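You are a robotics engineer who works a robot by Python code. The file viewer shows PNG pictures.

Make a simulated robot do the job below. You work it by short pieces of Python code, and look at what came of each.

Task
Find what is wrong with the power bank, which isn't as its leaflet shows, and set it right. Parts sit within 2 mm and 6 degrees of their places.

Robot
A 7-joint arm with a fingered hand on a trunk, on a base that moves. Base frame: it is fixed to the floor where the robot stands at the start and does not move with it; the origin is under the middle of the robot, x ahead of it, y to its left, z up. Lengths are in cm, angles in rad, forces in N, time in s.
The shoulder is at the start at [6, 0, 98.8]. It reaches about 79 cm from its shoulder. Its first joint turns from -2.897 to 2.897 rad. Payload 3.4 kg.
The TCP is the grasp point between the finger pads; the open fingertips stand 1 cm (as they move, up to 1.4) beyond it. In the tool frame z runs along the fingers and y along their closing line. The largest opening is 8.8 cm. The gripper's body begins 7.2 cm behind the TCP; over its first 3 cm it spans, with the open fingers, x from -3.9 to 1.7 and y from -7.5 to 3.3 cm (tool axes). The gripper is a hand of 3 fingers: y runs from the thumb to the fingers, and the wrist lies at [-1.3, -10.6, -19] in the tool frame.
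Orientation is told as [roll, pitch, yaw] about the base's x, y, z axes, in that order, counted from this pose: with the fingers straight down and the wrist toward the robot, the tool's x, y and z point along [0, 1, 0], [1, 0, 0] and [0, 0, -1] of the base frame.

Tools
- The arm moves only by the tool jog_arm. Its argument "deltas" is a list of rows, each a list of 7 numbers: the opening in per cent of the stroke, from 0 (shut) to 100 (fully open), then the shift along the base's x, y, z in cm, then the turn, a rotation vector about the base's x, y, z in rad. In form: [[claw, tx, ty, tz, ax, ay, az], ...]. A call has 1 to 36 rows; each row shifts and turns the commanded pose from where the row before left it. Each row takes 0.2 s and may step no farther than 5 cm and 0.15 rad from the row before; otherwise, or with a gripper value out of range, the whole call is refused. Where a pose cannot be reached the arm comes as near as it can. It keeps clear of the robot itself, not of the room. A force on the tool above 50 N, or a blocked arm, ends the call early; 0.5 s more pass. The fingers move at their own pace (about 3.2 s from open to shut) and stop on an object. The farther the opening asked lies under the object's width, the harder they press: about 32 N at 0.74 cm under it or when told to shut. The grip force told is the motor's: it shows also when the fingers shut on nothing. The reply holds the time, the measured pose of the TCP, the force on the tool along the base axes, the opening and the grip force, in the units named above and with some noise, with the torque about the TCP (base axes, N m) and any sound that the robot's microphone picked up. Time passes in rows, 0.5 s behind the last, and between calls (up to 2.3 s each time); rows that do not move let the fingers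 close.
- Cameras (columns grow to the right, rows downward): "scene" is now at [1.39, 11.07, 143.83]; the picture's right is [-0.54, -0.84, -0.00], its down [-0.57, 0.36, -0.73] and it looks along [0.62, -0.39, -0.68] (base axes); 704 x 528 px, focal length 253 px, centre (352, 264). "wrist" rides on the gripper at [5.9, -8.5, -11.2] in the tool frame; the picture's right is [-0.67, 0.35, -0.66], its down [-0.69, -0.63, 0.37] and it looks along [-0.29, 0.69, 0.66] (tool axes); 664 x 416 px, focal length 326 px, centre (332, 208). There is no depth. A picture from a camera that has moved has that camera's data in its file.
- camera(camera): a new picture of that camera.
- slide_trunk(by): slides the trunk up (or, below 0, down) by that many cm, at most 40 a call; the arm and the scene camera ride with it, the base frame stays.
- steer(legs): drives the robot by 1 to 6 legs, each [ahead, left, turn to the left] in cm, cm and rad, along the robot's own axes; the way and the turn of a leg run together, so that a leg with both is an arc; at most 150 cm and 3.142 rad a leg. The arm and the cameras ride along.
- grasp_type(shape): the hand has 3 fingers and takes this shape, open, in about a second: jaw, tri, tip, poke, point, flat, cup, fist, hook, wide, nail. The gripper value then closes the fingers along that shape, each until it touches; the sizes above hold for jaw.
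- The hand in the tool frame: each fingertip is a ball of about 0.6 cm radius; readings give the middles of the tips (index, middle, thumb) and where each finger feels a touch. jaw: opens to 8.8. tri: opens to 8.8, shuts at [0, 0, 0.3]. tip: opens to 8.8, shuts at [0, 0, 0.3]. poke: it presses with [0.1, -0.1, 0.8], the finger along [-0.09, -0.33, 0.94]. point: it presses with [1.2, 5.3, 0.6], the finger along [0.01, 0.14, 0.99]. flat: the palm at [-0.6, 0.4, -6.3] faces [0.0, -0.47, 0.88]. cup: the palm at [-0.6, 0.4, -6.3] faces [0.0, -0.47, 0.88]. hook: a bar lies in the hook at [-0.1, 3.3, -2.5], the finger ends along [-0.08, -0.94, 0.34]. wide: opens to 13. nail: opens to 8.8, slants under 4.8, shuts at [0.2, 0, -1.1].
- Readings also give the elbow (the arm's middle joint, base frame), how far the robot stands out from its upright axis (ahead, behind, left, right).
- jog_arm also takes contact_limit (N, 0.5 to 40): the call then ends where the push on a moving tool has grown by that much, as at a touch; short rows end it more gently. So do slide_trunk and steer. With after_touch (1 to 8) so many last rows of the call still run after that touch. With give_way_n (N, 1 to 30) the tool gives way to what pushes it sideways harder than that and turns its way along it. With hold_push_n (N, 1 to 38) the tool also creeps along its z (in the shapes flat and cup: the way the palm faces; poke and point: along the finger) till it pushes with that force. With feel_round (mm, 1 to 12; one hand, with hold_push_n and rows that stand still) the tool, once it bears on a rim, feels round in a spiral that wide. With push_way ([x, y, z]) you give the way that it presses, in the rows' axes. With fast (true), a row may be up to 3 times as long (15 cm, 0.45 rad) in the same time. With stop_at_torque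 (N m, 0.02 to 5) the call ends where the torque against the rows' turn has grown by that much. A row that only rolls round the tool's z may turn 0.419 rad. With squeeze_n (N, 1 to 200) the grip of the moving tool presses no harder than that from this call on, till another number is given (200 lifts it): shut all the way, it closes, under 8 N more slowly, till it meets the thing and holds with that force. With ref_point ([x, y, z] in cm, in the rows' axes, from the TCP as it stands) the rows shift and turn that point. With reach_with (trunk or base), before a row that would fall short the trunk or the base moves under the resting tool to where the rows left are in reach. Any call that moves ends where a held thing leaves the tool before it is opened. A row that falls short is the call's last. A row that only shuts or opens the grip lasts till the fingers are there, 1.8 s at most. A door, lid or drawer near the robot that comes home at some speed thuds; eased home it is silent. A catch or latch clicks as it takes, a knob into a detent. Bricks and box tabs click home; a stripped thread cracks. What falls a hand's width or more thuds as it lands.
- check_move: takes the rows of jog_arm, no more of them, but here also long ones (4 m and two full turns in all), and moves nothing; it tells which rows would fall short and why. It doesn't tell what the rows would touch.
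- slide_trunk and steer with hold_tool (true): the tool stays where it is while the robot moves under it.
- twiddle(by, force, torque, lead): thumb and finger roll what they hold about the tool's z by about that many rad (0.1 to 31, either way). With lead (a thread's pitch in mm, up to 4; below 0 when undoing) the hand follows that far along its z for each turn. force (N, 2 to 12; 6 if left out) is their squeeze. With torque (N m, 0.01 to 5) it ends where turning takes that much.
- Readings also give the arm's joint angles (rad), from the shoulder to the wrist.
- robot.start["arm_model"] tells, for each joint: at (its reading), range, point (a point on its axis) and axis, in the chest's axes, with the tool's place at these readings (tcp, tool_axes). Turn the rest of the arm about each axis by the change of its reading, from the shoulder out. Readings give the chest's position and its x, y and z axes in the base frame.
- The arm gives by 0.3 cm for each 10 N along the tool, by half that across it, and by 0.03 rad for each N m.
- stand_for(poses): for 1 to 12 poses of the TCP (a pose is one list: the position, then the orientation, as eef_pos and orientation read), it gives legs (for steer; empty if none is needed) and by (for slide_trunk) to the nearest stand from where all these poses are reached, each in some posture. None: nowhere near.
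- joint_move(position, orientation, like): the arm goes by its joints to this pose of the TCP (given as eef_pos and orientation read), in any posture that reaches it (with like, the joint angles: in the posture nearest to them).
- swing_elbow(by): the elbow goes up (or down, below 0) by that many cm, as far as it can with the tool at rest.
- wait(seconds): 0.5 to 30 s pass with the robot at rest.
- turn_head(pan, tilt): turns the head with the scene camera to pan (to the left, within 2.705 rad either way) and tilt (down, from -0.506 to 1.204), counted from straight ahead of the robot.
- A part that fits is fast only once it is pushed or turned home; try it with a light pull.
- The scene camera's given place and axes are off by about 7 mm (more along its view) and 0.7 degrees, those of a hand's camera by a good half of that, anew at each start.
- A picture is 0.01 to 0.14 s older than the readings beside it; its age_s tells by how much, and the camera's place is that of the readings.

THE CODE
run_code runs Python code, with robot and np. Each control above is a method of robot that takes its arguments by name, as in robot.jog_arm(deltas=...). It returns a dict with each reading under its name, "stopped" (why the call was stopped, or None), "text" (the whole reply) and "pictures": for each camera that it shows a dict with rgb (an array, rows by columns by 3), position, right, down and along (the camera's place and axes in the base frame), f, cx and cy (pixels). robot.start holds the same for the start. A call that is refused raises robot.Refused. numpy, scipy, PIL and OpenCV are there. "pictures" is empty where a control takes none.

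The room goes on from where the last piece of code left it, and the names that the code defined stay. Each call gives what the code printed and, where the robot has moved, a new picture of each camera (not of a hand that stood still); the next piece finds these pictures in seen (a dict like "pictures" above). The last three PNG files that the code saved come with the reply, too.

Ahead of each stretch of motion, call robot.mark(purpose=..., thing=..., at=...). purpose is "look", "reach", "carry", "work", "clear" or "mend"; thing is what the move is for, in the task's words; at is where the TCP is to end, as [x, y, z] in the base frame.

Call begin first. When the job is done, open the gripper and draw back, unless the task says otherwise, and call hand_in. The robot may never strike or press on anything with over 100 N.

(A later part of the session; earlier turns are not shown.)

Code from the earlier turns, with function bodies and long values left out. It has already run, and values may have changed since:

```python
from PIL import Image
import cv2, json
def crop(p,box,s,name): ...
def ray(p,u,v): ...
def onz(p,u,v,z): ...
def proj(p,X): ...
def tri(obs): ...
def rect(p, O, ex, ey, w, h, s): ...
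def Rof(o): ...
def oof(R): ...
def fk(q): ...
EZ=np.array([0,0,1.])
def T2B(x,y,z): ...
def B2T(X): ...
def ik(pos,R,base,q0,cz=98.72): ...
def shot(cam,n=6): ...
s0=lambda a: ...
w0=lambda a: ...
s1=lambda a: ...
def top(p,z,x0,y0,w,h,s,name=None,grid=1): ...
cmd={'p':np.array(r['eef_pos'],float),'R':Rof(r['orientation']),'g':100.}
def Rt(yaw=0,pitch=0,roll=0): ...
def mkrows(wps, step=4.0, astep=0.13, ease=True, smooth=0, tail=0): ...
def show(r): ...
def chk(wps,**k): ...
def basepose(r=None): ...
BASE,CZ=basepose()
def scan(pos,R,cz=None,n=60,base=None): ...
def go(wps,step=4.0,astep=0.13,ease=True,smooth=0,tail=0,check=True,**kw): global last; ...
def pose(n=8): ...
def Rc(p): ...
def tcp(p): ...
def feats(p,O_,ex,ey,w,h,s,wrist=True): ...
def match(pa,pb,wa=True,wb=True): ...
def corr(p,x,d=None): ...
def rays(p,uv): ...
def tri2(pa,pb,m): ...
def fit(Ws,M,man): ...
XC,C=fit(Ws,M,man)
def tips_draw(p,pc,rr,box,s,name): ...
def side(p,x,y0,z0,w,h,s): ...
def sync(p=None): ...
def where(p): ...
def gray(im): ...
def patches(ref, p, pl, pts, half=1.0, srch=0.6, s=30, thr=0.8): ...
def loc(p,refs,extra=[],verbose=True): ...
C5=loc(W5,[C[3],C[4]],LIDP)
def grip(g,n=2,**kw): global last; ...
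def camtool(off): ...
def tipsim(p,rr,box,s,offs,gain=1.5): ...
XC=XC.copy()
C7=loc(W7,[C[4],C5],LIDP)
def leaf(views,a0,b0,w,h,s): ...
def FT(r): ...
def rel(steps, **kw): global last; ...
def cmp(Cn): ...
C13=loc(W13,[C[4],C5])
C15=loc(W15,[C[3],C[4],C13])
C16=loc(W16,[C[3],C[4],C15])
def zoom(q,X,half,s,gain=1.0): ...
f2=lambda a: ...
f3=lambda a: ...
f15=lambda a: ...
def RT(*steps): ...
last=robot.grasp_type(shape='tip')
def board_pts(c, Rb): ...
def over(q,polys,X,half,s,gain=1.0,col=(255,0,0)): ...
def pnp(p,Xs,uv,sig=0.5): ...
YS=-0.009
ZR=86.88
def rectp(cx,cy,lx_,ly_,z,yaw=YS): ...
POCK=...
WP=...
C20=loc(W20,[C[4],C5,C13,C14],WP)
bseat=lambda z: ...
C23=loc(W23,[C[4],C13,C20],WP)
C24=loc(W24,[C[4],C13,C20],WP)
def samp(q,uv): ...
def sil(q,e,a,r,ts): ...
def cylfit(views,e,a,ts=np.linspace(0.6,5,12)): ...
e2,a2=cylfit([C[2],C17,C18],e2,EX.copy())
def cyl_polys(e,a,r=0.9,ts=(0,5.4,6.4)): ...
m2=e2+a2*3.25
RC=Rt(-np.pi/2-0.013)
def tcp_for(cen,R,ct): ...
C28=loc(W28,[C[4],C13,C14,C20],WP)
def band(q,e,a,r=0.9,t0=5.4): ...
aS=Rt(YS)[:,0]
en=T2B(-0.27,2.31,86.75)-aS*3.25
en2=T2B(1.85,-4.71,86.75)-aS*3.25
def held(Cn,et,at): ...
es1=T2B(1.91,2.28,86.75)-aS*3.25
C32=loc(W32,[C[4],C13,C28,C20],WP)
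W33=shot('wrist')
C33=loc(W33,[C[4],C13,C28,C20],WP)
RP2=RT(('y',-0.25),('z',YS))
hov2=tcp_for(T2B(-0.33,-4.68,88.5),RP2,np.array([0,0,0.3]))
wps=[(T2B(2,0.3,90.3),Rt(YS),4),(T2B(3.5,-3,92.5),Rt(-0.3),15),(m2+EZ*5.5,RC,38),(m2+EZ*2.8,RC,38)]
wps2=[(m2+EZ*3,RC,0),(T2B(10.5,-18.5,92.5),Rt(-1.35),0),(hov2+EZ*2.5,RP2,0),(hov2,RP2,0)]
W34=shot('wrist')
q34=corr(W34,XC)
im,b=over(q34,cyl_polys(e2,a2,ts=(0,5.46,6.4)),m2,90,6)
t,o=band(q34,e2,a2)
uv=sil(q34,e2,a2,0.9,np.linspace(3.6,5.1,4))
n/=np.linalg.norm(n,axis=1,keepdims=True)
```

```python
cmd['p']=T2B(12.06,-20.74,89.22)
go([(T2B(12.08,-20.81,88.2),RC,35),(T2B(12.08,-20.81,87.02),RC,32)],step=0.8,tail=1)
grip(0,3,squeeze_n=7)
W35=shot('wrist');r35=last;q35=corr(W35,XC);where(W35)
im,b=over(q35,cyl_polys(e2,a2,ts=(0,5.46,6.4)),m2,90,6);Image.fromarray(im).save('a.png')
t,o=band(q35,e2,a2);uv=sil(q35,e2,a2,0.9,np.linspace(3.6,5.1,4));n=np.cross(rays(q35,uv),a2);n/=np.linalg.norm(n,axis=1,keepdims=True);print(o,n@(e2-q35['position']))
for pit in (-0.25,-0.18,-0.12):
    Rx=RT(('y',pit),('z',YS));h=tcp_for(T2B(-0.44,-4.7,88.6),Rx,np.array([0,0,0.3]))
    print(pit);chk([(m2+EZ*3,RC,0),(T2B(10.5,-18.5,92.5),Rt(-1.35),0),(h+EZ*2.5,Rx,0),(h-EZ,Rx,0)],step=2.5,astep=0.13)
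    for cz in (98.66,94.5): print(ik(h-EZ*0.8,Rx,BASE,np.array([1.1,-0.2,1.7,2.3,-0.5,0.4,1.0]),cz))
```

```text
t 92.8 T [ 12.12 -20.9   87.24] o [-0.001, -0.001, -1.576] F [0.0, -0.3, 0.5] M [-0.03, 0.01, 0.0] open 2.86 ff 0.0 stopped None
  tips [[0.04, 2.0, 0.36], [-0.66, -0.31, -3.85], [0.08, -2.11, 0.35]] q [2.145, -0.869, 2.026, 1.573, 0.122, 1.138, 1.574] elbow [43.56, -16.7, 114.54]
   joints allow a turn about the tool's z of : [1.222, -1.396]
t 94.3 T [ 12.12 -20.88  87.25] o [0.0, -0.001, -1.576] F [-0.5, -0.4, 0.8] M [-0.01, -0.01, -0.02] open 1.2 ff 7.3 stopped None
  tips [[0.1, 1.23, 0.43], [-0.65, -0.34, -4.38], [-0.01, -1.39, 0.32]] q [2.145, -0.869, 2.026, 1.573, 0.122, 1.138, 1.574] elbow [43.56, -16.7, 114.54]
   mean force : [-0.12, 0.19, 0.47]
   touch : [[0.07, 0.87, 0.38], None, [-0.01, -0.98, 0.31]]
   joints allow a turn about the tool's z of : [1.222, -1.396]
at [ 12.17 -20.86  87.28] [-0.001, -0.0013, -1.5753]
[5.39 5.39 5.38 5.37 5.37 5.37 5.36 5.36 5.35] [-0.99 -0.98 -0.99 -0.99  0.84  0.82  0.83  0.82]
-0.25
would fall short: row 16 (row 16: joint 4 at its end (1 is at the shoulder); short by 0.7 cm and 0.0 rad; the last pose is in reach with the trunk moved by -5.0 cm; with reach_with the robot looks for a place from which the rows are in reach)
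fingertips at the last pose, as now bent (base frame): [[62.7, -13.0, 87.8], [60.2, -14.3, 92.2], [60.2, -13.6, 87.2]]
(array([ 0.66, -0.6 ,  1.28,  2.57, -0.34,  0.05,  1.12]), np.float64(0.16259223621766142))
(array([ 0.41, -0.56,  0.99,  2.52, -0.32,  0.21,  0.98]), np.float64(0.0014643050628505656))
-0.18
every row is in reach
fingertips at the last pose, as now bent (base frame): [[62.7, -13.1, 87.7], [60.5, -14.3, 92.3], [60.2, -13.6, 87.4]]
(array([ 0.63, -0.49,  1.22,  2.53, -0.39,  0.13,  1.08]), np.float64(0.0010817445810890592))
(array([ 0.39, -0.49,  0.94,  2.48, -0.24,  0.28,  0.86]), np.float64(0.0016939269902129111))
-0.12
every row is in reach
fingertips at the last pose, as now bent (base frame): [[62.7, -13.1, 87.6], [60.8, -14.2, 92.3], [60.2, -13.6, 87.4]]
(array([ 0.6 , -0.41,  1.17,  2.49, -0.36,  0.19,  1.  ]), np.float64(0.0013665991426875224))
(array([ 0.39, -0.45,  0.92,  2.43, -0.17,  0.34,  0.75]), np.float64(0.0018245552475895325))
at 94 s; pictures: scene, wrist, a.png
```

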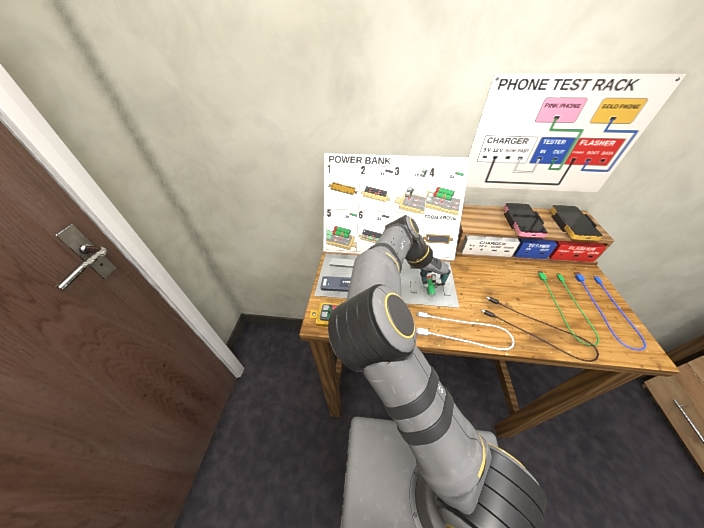

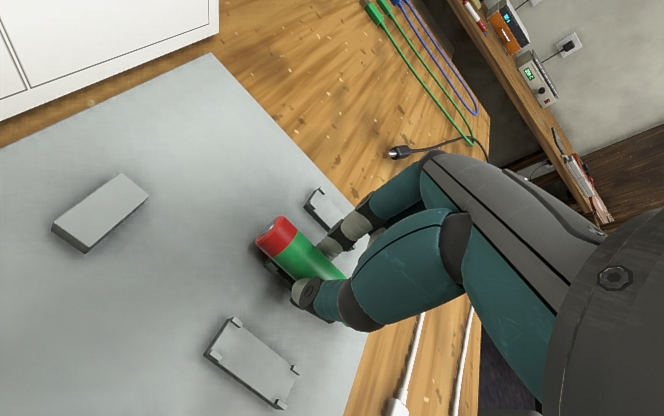

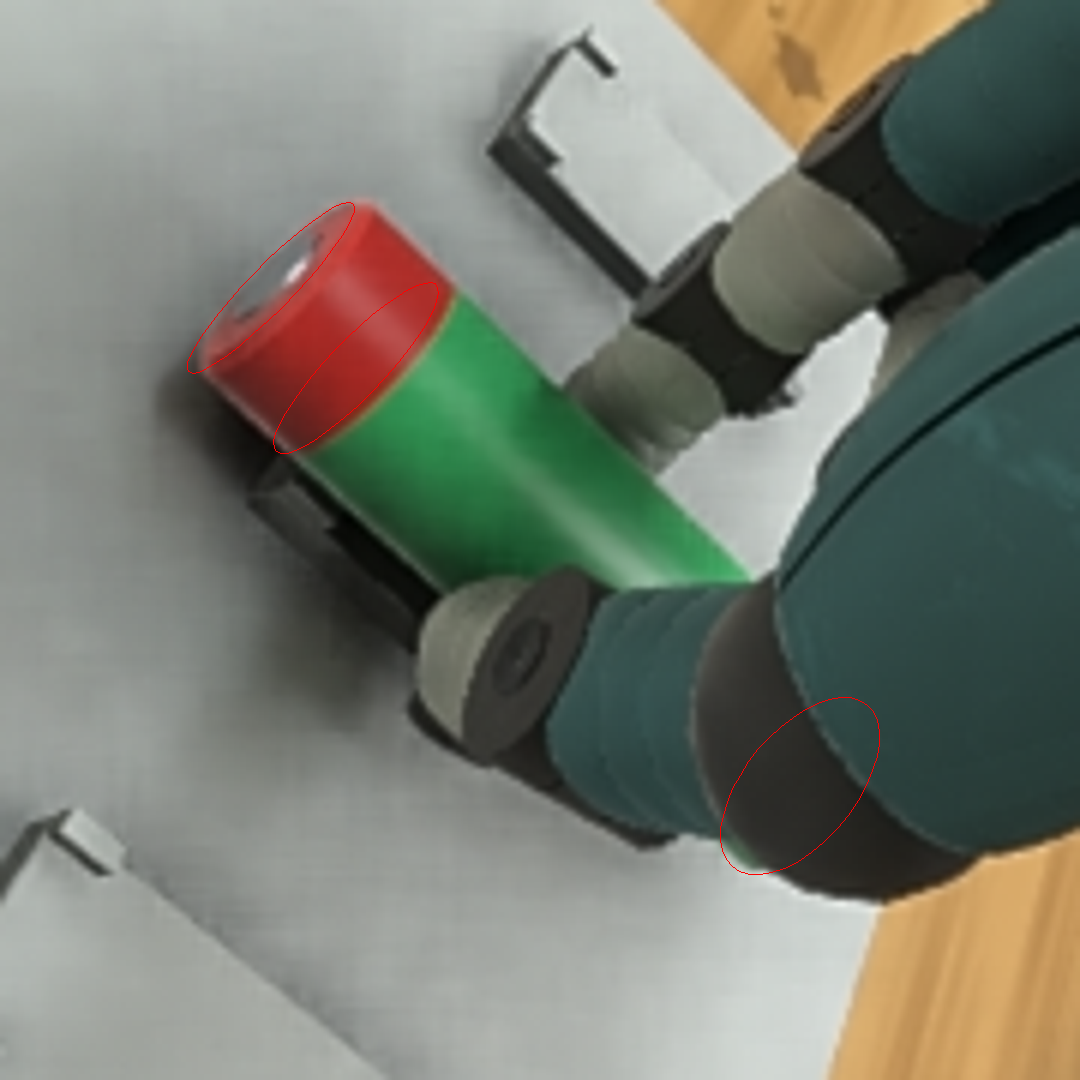

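```python
t35,R35=tcp(W35);et2=R35.T@(e2-t35)+np.array([-0.06,0.0,-0.13]);at2=R35.T@a2;ct2=et2+at2*3.25;print(ct2,at2)
YS=-0.013;aS=Rt(YS)[:,0]
RP2=RT(('y',-0.15),('z',YS+0.008))
hov2=tcp_for(T2B(-0.44,-4.72,88.45),RP2,ct2)
cmd['p']=T2B(12.2,-20.86,87.17)
robot.mark(purpose="carry",thing="power bank cell",at=list(hov2-EZ*0.4))
go([(cmd['p']+EZ*2.5,RC,0),(T2B(10.5,-18.5,92.5),Rt(-1.35),0),(hov2+EZ*2.5,RP2,0),(hov2,RP2,0)],step=2.5,astep=0.13,tail=1)
W36=shot('wrist');r36=last;C36=loc(W36,[C[4],C13,C33,C5],WP);held(C36,et2,at2)
POCK[4]=rectp(-0.44,-4.72,1.87,6.61,ZR,YS);POCK[3]=rectp(1.74,-4.74,1.87,6.61,ZR,YS)
im,b=over(C36,cyl_polys(C36['tcp']+C36['R']@et2,C36['R']@at2,ts=(0,5.46,6.4))+POCK[4:5],T2B(-0.4,-4,87.5),75,8,1.6);print(b);Image.fromarray(im).save('a.png')
```

```text
[-0.14 -0.05  0.6 ] [1.   0.01 0.  ]
t 98.1 T [-0.75 -4.71 88.85] o [-0.001, -0.154, -0.004] F [0.8, 0.7, -1.8] M [0.0, 0.02, 0.0] open 1.19 ff 7.2 stopped None
  tips [[0.1, 1.23, 0.43], [-0.81, -0.21, -4.8], [0.0, -1.3, 0.36]] q [0.536, -0.438, 1.115, 2.508, -0.4, 0.187, 1.042] elbow [24.89, -28.36, 122.89]
   touch : [[0.09, 0.93, 0.42], None, [-0.05, -0.85, 0.3]]
   joints allow a turn about the tool's z of : [0.0, -0.349]
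loc [36, 5, 0, 31, 4, 0, 26, 2, 1, 24, 3, 1] d [0.0574, 0.0512, 0.0395, -0.0004, 0.0008, 0.0024] med 0.03 tcp [-0.72 -4.53 88.84] [0.0012, -0.1518, -0.0018]
held band [5.46 5.46 5.46 5.46 5.46 5.46 5.46 5.47 5.47] [-0.66 -2.46 88.24] mid [-0.68 -4.67 88.23] dir [0.011, 1.0, 0.001] sil [-0.89 -0.91  0.66  0.83  0.84  0.86]
(223, 190, 373, 340)
at 98 s; pictures: scene, wrist, a.png
```

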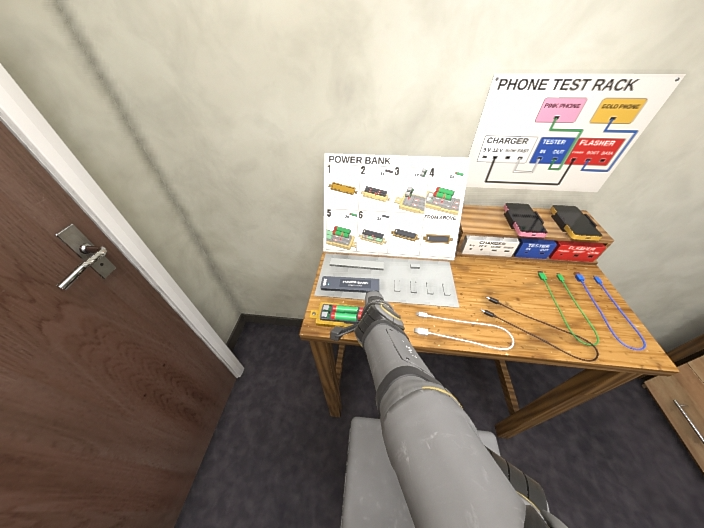

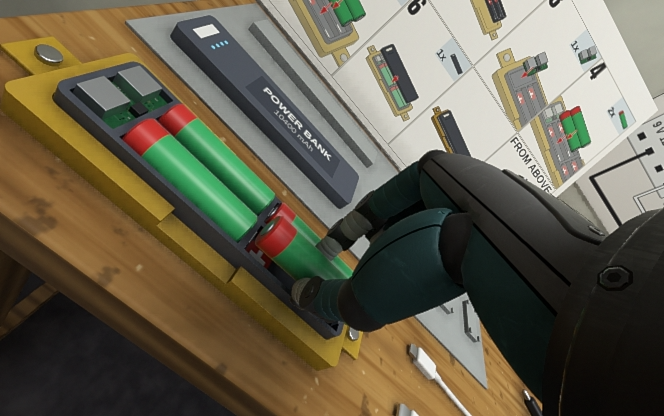

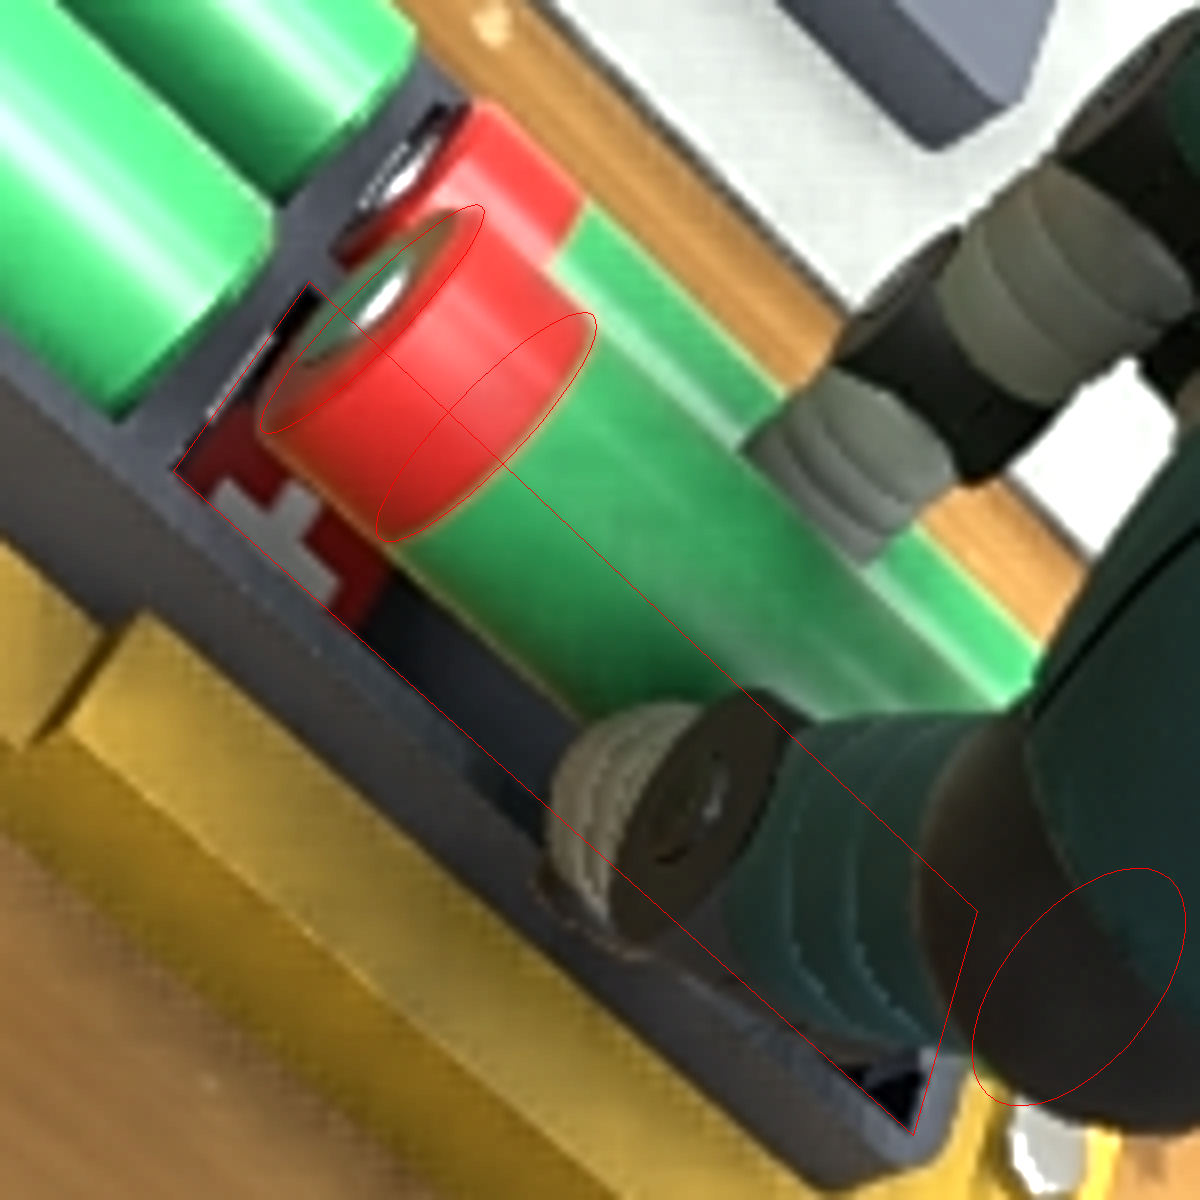

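```python
rel([[0,0.16,-0.05,-0.05],[0,0.11,-0.03,-0.1],[0,0,0,-0.1],[0,0,0,-0.05]],contact_limit=2)
W37=shot('wrist');r37=last;C37=loc(W37,[C[4],C13,C33,C36],WP);held(C37,et2,at2)
```

```text
t 99.1 T [-0.59 -4.82 88.54] o [-0.001, -0.154, -0.004] F [0.4, 0.8, -0.8] M [-0.02, 0.01, 0.01] open 1.2 ff 6.4 stopped None
  tips [[0.1, 1.23, 0.43], [-0.81, -0.21, -4.8], [0.11, -1.29, 0.28]] q [0.571, -0.435, 1.141, 2.508, -0.407, 0.173, 1.047] elbow [25.17, -28.13, 123.05]
   touch : [[0.15, 0.9, 0.39], None, [0.1, -0.94, 0.24]]
   joints allow a turn about the tool's z of : [0.0, -0.349]
   F_table [ 0.54  0.71 -0.8 ] M_table [-0.02  0.01  0.01]
loc [36, 5, 0, 31, 4, 0, 26, 2, 0, 48, 7, 2] d [-0.0131, -0.0326, -0.1896, -0.0008, 0.0012, 0.001] med 0.04 tcp [-0.51 -4.66 88.58] [0.0006, -0.1507, -0.0024]
held band [5.55 5.55 5.54 5.53 5.53 5.51 5.51 5.51 5.5 ] [-0.45 -2.52 87.98] mid [-0.48 -4.8  87.98] dir [0.011, 1.0, 0.001] sil [-0.91 -0.92  0.6   0.84  0.83  0.8 ]
at 99 s; pictures: scene, wrist
```

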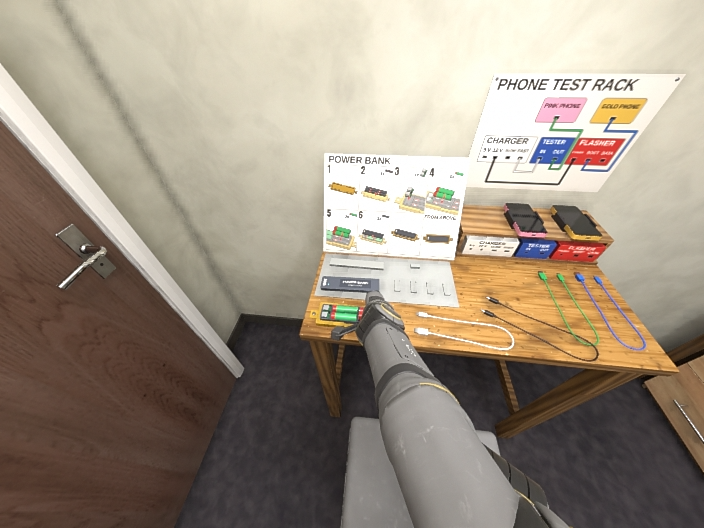

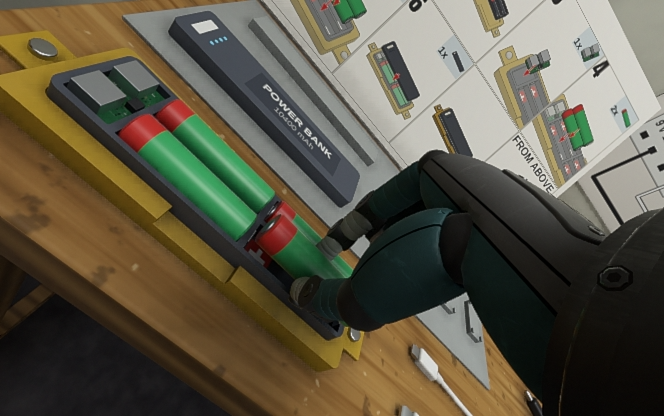

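```python
rel([[18,0,0,0],[24,0,0,0],[28,0,0,0.1]])
W38=shot('wrist');r38=last;C38=loc(W38,[C[4],C13,C33,C36],WP)
es2=T2B(-0.44,-4.72,86.75)-aS*3.25
im,b=over(C38,cyl_polys(es2,aS,ts=(0,5.45,6.4)),T2B(-0.4,-4,87.3),75,8,1.6);print(b);Image.fromarray(im).save('a.png')
```

```text
t 100.8 T [-0.42 -4.68 88.59] o [-0.001, -0.154, -0.002] F [-0.4, -1.1, 0.9] M [0.02, 0.01, -0.03] open 2.09 ff 0.0 stopped None
  tips [[0.01, 1.83, 0.45], [-0.81, -0.16, -4.02], [0.08, -1.95, 0.32]] q [0.56, -0.435, 1.133, 2.508, -0.405, 0.175, 1.045] elbow [25.26, -28.14, 122.93]
   joints allow a turn about the tool's z of : [0.0, -0.349]
   F_table [-0.6  -1.01  0.9 ] M_table [ 0.02  0.01 -0.03]
loc [36, 5, 0, 31, 4, 0, 26, 2, 0, 48, 7, 2] d [-0.0712, 0.1386, -0.0118, -0.0003, -0.0002, 0.0001] med 0.04 tcp [-0.56 -4.63 88.62] [0.0013, -0.1518, -0.0014]
(220, 191, 370, 341)
at 101 s; pictures: scene, wrist, a.png
```

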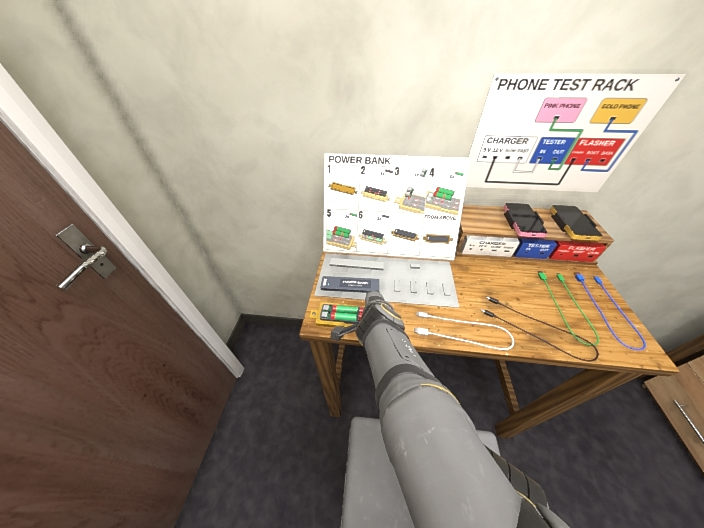

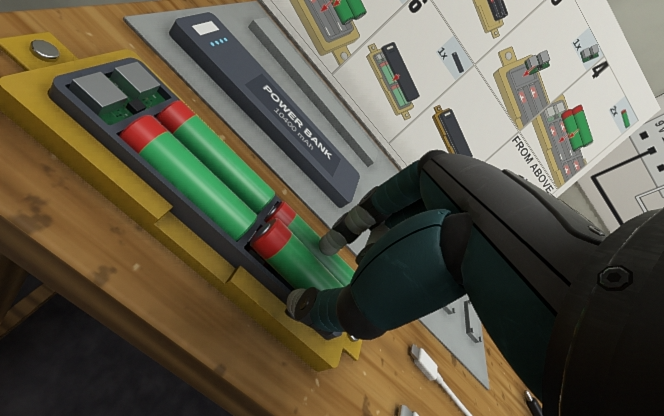

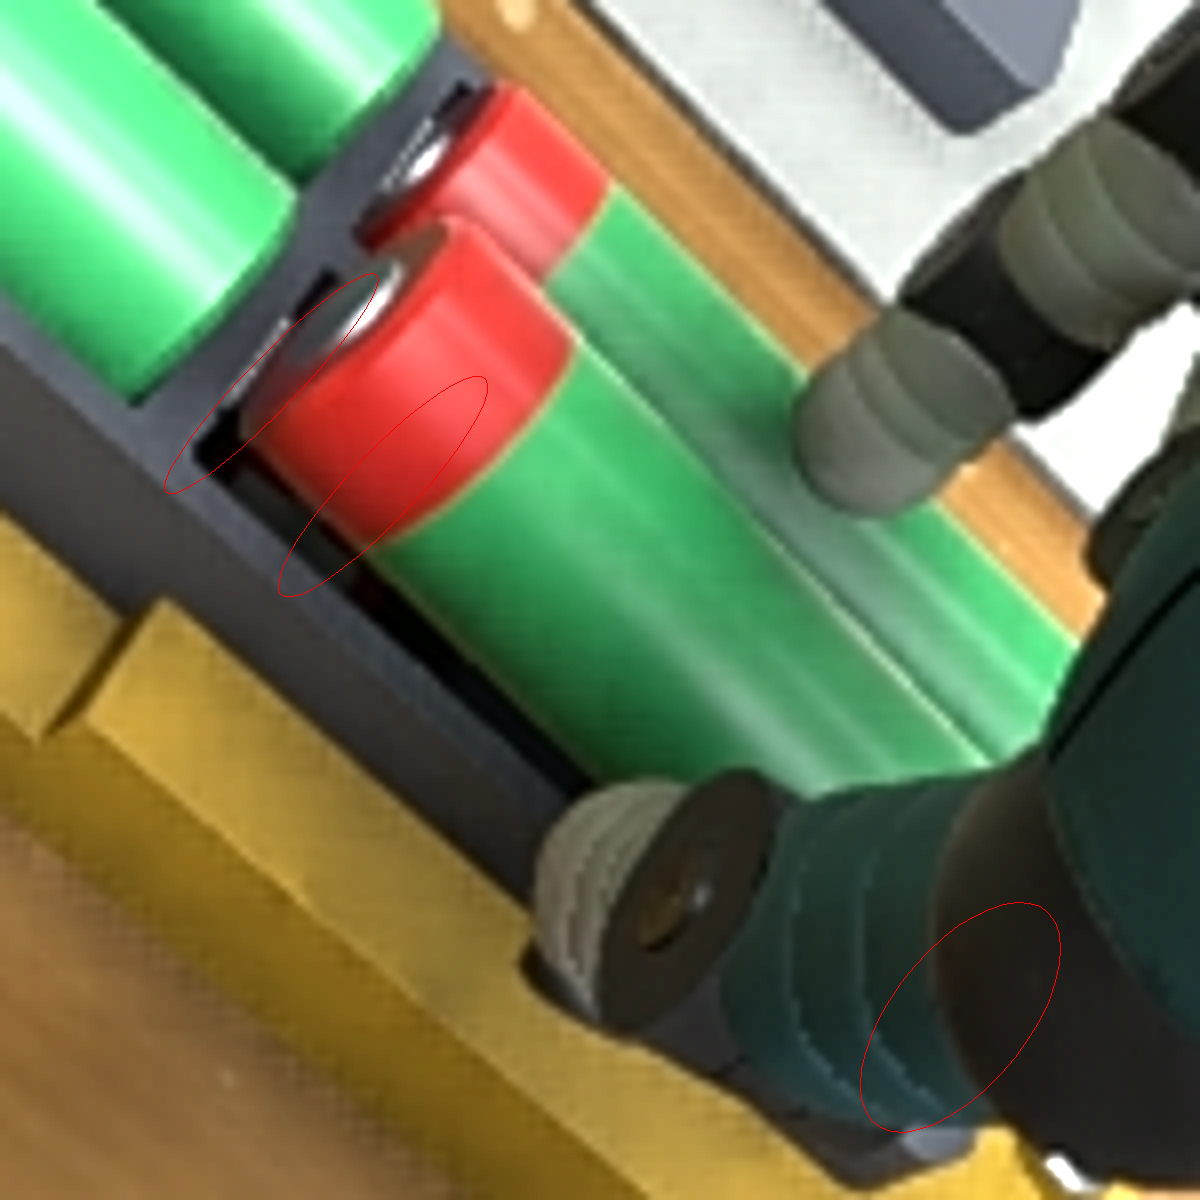

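```python
cmd['p']=C38['tcp'].copy();cmd['R']=RP2
robot.mark(purpose="work",thing="power bank cell",at=list(T2B(-0.4,-4.2,88.5)))
go([(T2B(-0.5,-4.6,89.6),RT(('y',-0.1),('z',YS)),22),(T2B(-0.38,-4.0,89.7),Rt(YS),0),(T2B(-0.38,-4.0,89.45),Rt(YS),0)],step=0.7,astep=0.08,squeeze_n=7)
rel([[0,0,-0.03,-0.15]]*6+[[0,0,0,-0.15]]*5,contact_limit=13)
W39=shot('wrist');r39=last;C39=loc(W39,[C[4],C13,C33,C36],WP)
Image.fromarray(np.vstack([np.clip(top(q,87.3,4,9.5,19,6.5,66)*1.2,0,255).astype(np.uint8) for q in (C33,C39)])).save('b.png')
im,b=over(C39,cyl_polys(es2,aS,ts=(0.05,5.45,6.4)),T2B(-0.4,-4.5,87.3),75,8,1.6);print(b);Image.fromarray(im).save('a.png')
```

```text
t 102.3 T [-0.18 -4.07 89.59] o [0.003, -0.003, -0.01] F [-0.7, 0.3, 0.1] M [0.0, -0.01, 0.01] open 0.01 ff 3.1 stopped None
  tips [[0.18, 0.3, 0.41], [-0.82, -0.32, -3.84], [0.03, -0.65, 0.24]] q [0.44, -0.246, 0.988, 2.367, -0.38, 0.387, 0.913] elbow [29.1, -30.39, 124.37]
   joints allow a turn about the tool's z of : [3.142, -0.175]
t 105.2 T [-0.2  -4.37 88.53] o [0.003, -0.003, -0.01] F [-1.3, 0.8, 2.6] M [0.03, 0.03, 0.0] open 0.01 ff 6.3 stopped stopped in row 11: the force on the tool changed by as much as was asked; the commanded pose now lies on the row's line, as far along as the tool got
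  tips [[0.28, 0.1, 0.32], [-0.74, -0.33, -4.51], [0.13, -0.75, 0.38]] q [0.503, -0.229, 1.047, 2.382, -0.435, 0.354, 0.965] elbow [29.73, -30.38, 124.28]
   joints allow a turn about the tool's z of : [3.142, -0.175]
   heard : snap
   stopped in row 11 : the force on the tool changed by as much as was asked; the commanded pose now lies on the row's line, as far along as the tool got
   F_table [-1.13  1.03  2.6 ] M_table [0.04 0.02 0.  ]
loc [18, 5, 1, 21, 4, 1, 19, 2, 2, 25, 6, 1] d [-0.0858, -0.0249, -0.0987, -0.001, 0.0002, -0.0005] med 0.03 tcp [-0.15 -4.25 88.53] [0.0021, -0.0021, -0.0091]
(232, 205, 382, 355)
at 105 s; pictures: scene, wrist, b.png, a.png
```

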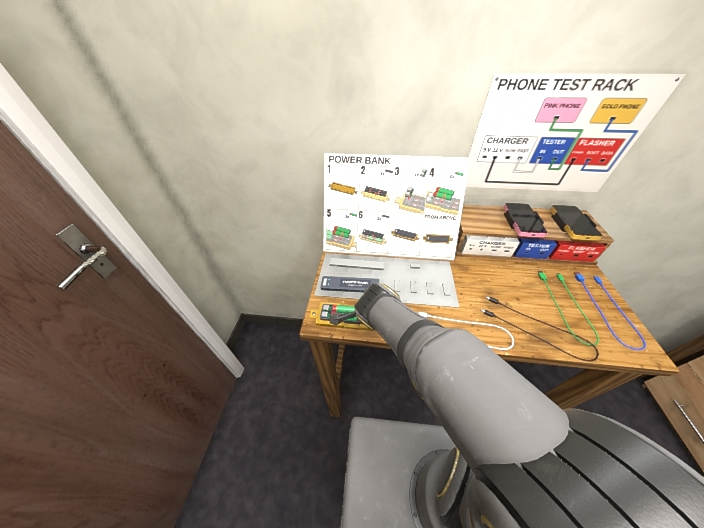

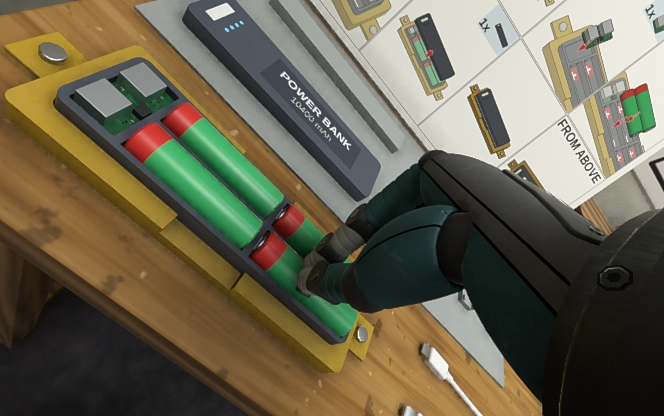

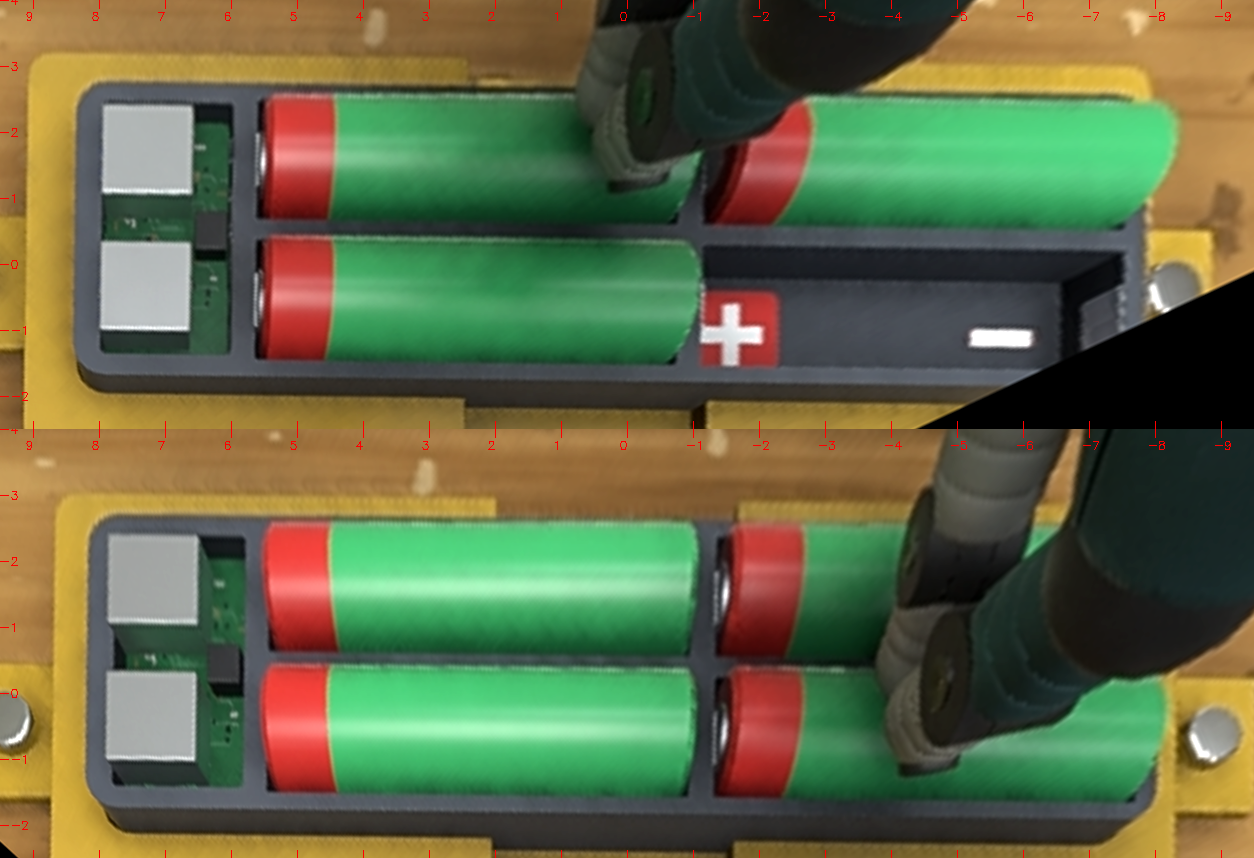

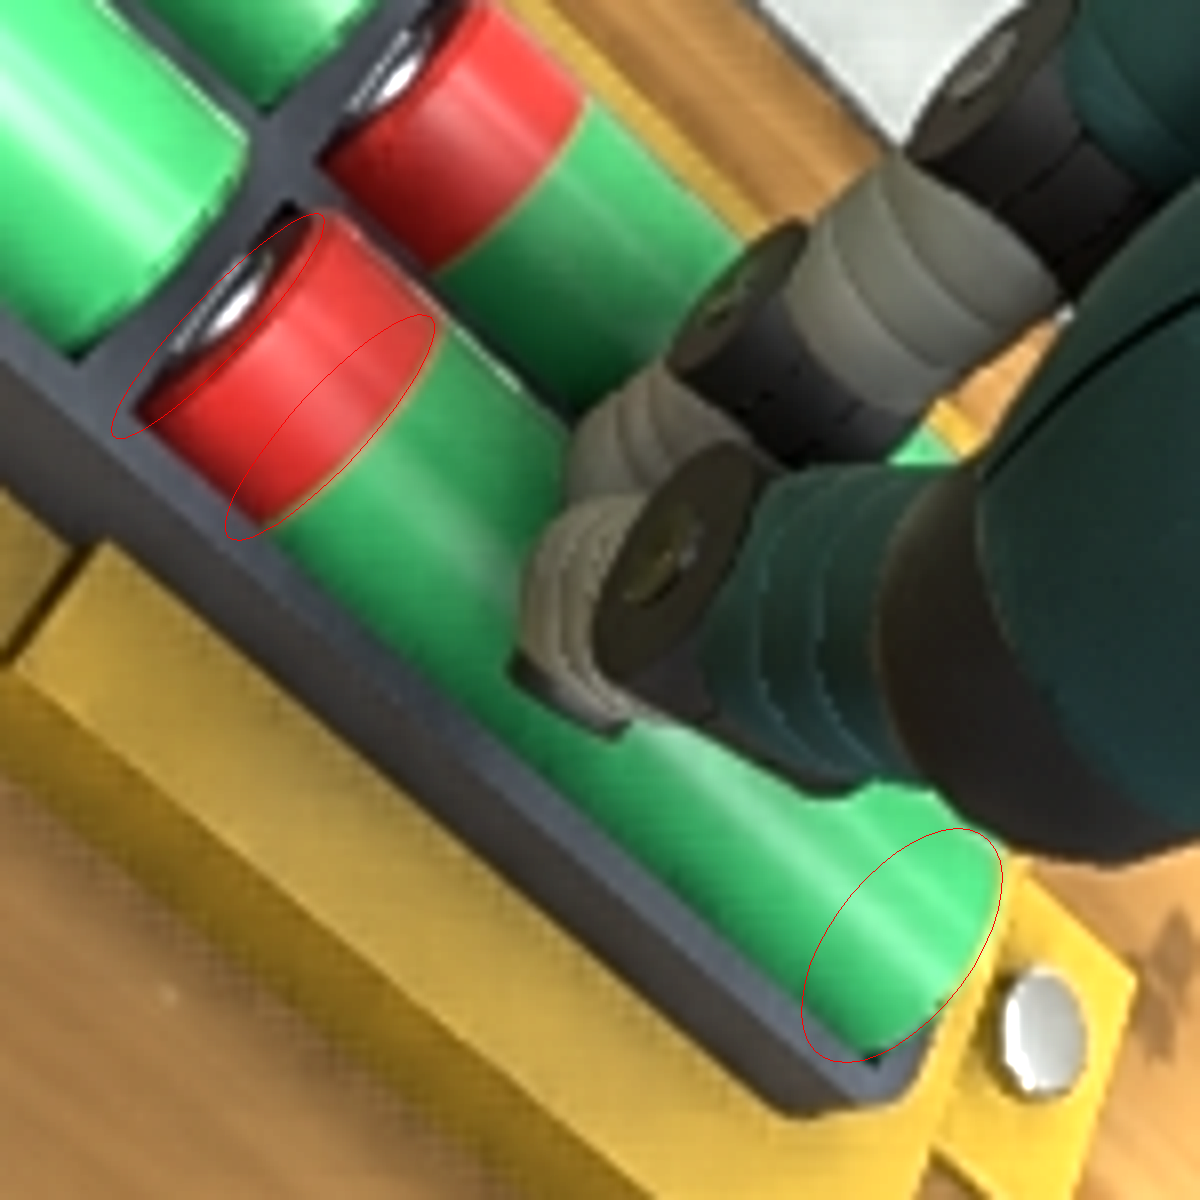

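```python
def dots(q,X0,half=30):
    u,v=proj(q,X0);x0,y0=max(0,int(u-half)),max(0,int(v-half))
    im=np.asarray(q['rgb'],float)[y0:y0+2*half,x0:x0+2*half];g=im[...,2]-im[...,0]
    n,lab,st,ce=cv2.connectedComponentsWithStats((g>0.62*g.max()).astype(np.uint8),connectivity=4)
    out=[]
    for k in np.argsort(-st[1:,4])[:4]+1:
        m=cv2.dilate((lab==k).astype(np.uint8),np.ones((3,3),np.uint8))*np.clip(g-0.35*g.max(),0,None);yy,xx=np.mgrid[:g.shape[0],:g.shape[1]]
        out.append([(m*xx).sum()/m.sum()+x0+0.5,(m*yy).sum()/m.sum()+y0+0.5])
    out=np.array(out);return out[np.argsort(out[:,0])]
D={n:dots(q,T2B(11.2,8.2,86.2)) for n,q in dict(a=C28,b=C33,c=C39,d=C24,e=C36).items()}
for k in range(4):
    X,e=tri([(q,*D[n][k]) for n,q in dict(a=C28,b=C33,c=C39,d=C24,e=C36).items()]);print(B2T(X),np.array(e))
D0=np.array([B2T(onz(C7,*uv,87.91)) for uv in dots(C7,T2B(0.85,6.25,87.91))]);print(D0)
Image.fromarray(np.vstack([top(q,X[2],15,12,24,8,52) for q in (C33,C39,C36)])).save('a.png')
Image.fromarray(np.vstack([np.hstack([np.clip(top(q,z,3.5,8.8,3.6,5.2,80)*1.3,0,255).astype(np.uint8) for q in (C23,C28,C39,C36)]) for z in (87.15,87.3,87.5)])).save('b.png')
```

```text
[10.3   8.16 86.23] [0.01 0.01 0.01 0.   0.01]
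[10.85  8.14 86.33] [0.06 0.06 0.06 0.07 0.23]
Traceback (most recent call last):
  File "code64", line 13, in <module>
    X,e=tri([(q,*D[n][k]) for n,q in dict(a=C28,b=C33,c=C39,d=C24,e=C36).items()]);print(B2T(X),np.array(e))
                 ~~~~^^^
IndexError: index 2 is out of bounds for axis 0 with size 2
at 105 s; pictures: none, as the robot has not moved
```

```python
for k in range(4):
    X,e=tri([(q,*D[n][k]) for n,q in dict(a=C28,b=C33,c=C39,d=C24).items()]);print(B2T(X),np.array(e))
D0=np.array([B2T(onz(C7,*uv,87.91)) for uv in dots(C7,T2B(0.85,6.25,87.91))]);print(D0)
Image.fromarray(np.vstack([top(q,86.23,15,12,24,8,52) for q in (C33,C39,C36)])).save('a.png')
Image.fromarray(np.vstack([np.hstack([np.clip(top(q,z,3.5,8.8,3.6,5.2,80)*1.3,0,255).astype(np.uint8) for q in (C23,C28,C39,C36)]) for z in (87.15,87.3,87.5)])).save('b.png')
```

```text
[10.3   8.16 86.23] [0.01 0.01 0.01 0.01]
[10.88  8.17 86.24] [0. 0. 0. 0.]
[11.49  8.18 86.23] [0. 0. 0. 0.]
[12.07  8.19 86.23] [0.   0.   0.   0.01]
[[-0.04  6.27 87.91]
 [ 0.56  6.27 87.91]
 [ 1.17  6.26 87.91]
 [ 1.77  6.25 87.91]]
at 105 s; pictures: a.png, b.png
```

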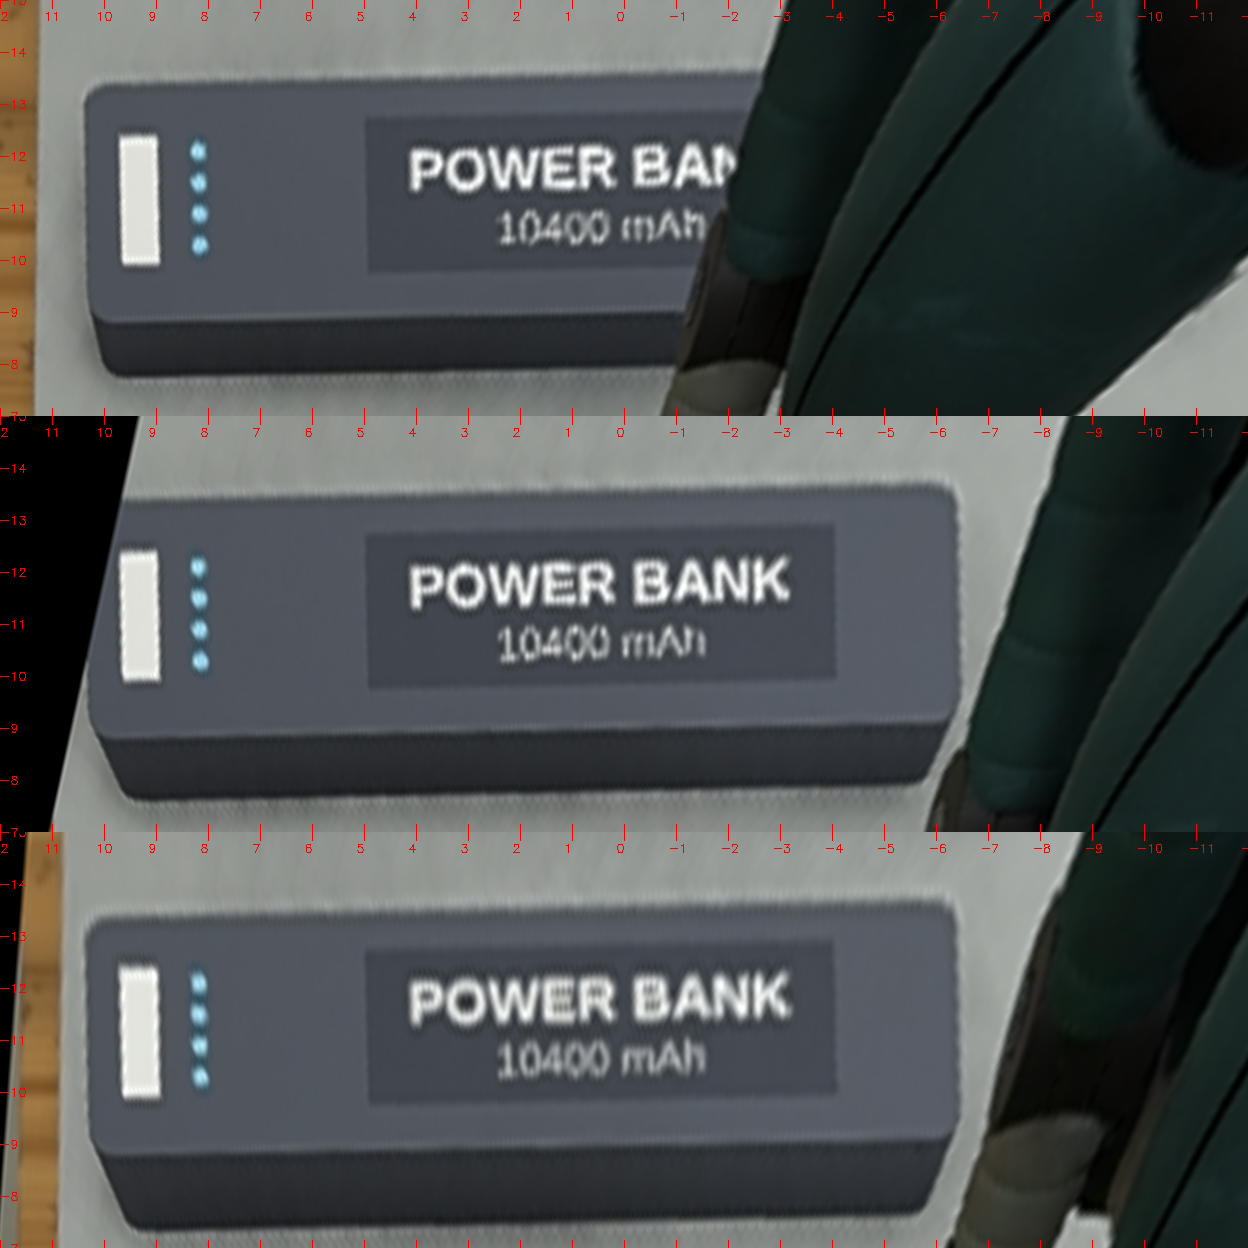

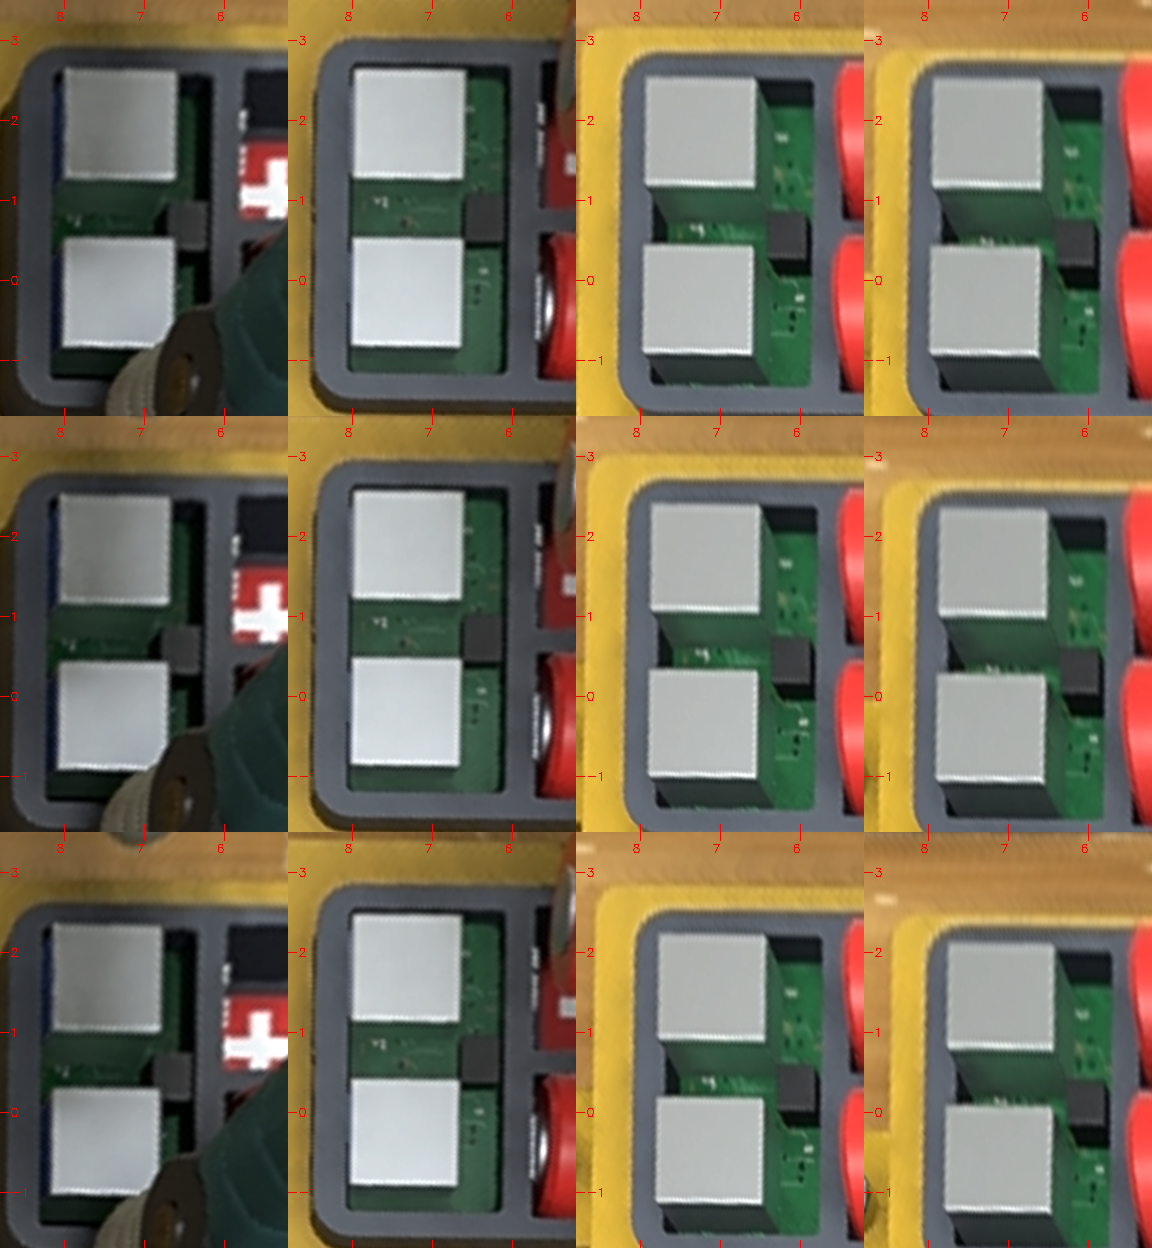

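```python
cmd['p']=C39['tcp']-EZ*0.08;cmd['R']=Rt(YS)
RL=Rt(0.021)
robot.mark(purpose="reach",thing="power bank lid",at=list(T2B(11.35,2.0,86.25)))
go([(T2B(0,-4.2,90.2),Rt(YS),10),(T2B(5,-1.5,91.5),Rt(0),60),(T2B(11.35,2.0,89.3),RL,100)],step=1.8,smooth=1)
last=robot.grasp_type(shape='jaw');show(last)
W40=shot('wrist');S40=shot('scene');C40=loc(W40,[C[3],C[4],C15,C16])
cmd['p']=C40['tcp'].copy()
go([(T2B(11.37,2.0,87.2),RL,68),(T2B(11.37,2.0,86.22),RL,65)],step=0.45,contact_limit=2,tail=1);FT(last)
W41=shot('wrist');r41=last;C41=loc(W41,[C[3],C[4],C15,C16])
crop(W41,(60,80,460,416),3,'a.png')
Image.fromarray(np.vstack([np.clip(top(q,ZR,4,9.5,19,6.5,66)*1.5,0,255).astype(np.uint8) for q in (C33,C39)])).save('b.png')
```

```text
t 108.0 T [11.27  2.1  89.4 ] o [0.002, 0.001, 0.021] F [0.3, -0.2, 0.0] M [-0.04, 0.02, -0.02] open 8.26 ff 0.0 stopped None
  tips [[-0.02, 4.9, 0.18], [-0.75, -0.29, -3.98], [-0.01, -4.8, 0.17]] q [0.248, 0.501, 0.977, 1.827, -1.203, 0.768, 1.349] elbow [47.23, -32.96, 120.75]
   joints allow a turn about the tool's z of : [1.745, -2.443]
t 108.9 T [11.27  2.09 89.4 ] o [0.002, 0.001, 0.021] F [0.1, -0.1, -0.2] M [0.01, 0.02, -0.04] open 8.28 ff 0.0 stopped None
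  tips [[0.44, 4.97, 0.19], [-0.85, 4.42, 0.3], [0.01, -5.1, 0.06]] q [0.248, 0.499, 0.977, 1.829, -1.203, 0.766, 1.349] elbow [47.44, -33.02, 120.47]
loc [19, 0, 0, 17, 0, 0, 16, 0, 0, 11, 0, 0] d [0.0125, 0.1153, 0.0317, 0.0001, -0.0012, 0.0008] med 0.07 tcp [11.24  2.09 89.29] [0.0038, 0.0006, 0.0224]
t 111.3 T [11.38  1.84 86.3 ] o [0.002, 0.001, 0.021] F [-0.3, 0.3, 0.1] M [0.01, 0.0, -0.01] open 5.66 ff 0.1 stopped None
  tips [[0.53, 3.39, 0.33], [-0.88, 3.52, 0.22], [-0.03, -3.53, 0.32]] q [0.197, 0.545, 0.904, 1.857, -1.302, 0.721, 1.445] elbow [48.32, -32.1, 120.07]
   joints allow a turn about the tool's z of : [1.92, -2.618]
   F_table [-0.24  0.35  0.1 ] M_table [ 0.01 -0.   -0.01]
loc [15, 0, 0, 15, 0, 0, 12, 0, 0, 14, 0, 0] d [0.0405, 0.0201, -0.046, -0.0006, 0.0009, 0.0004] med 0.06 tcp [11.38  1.91 86.33] [0.0041, 0.0018, 0.0221]
at 111 s; pictures: scene, wrist, a.png, b.png
```

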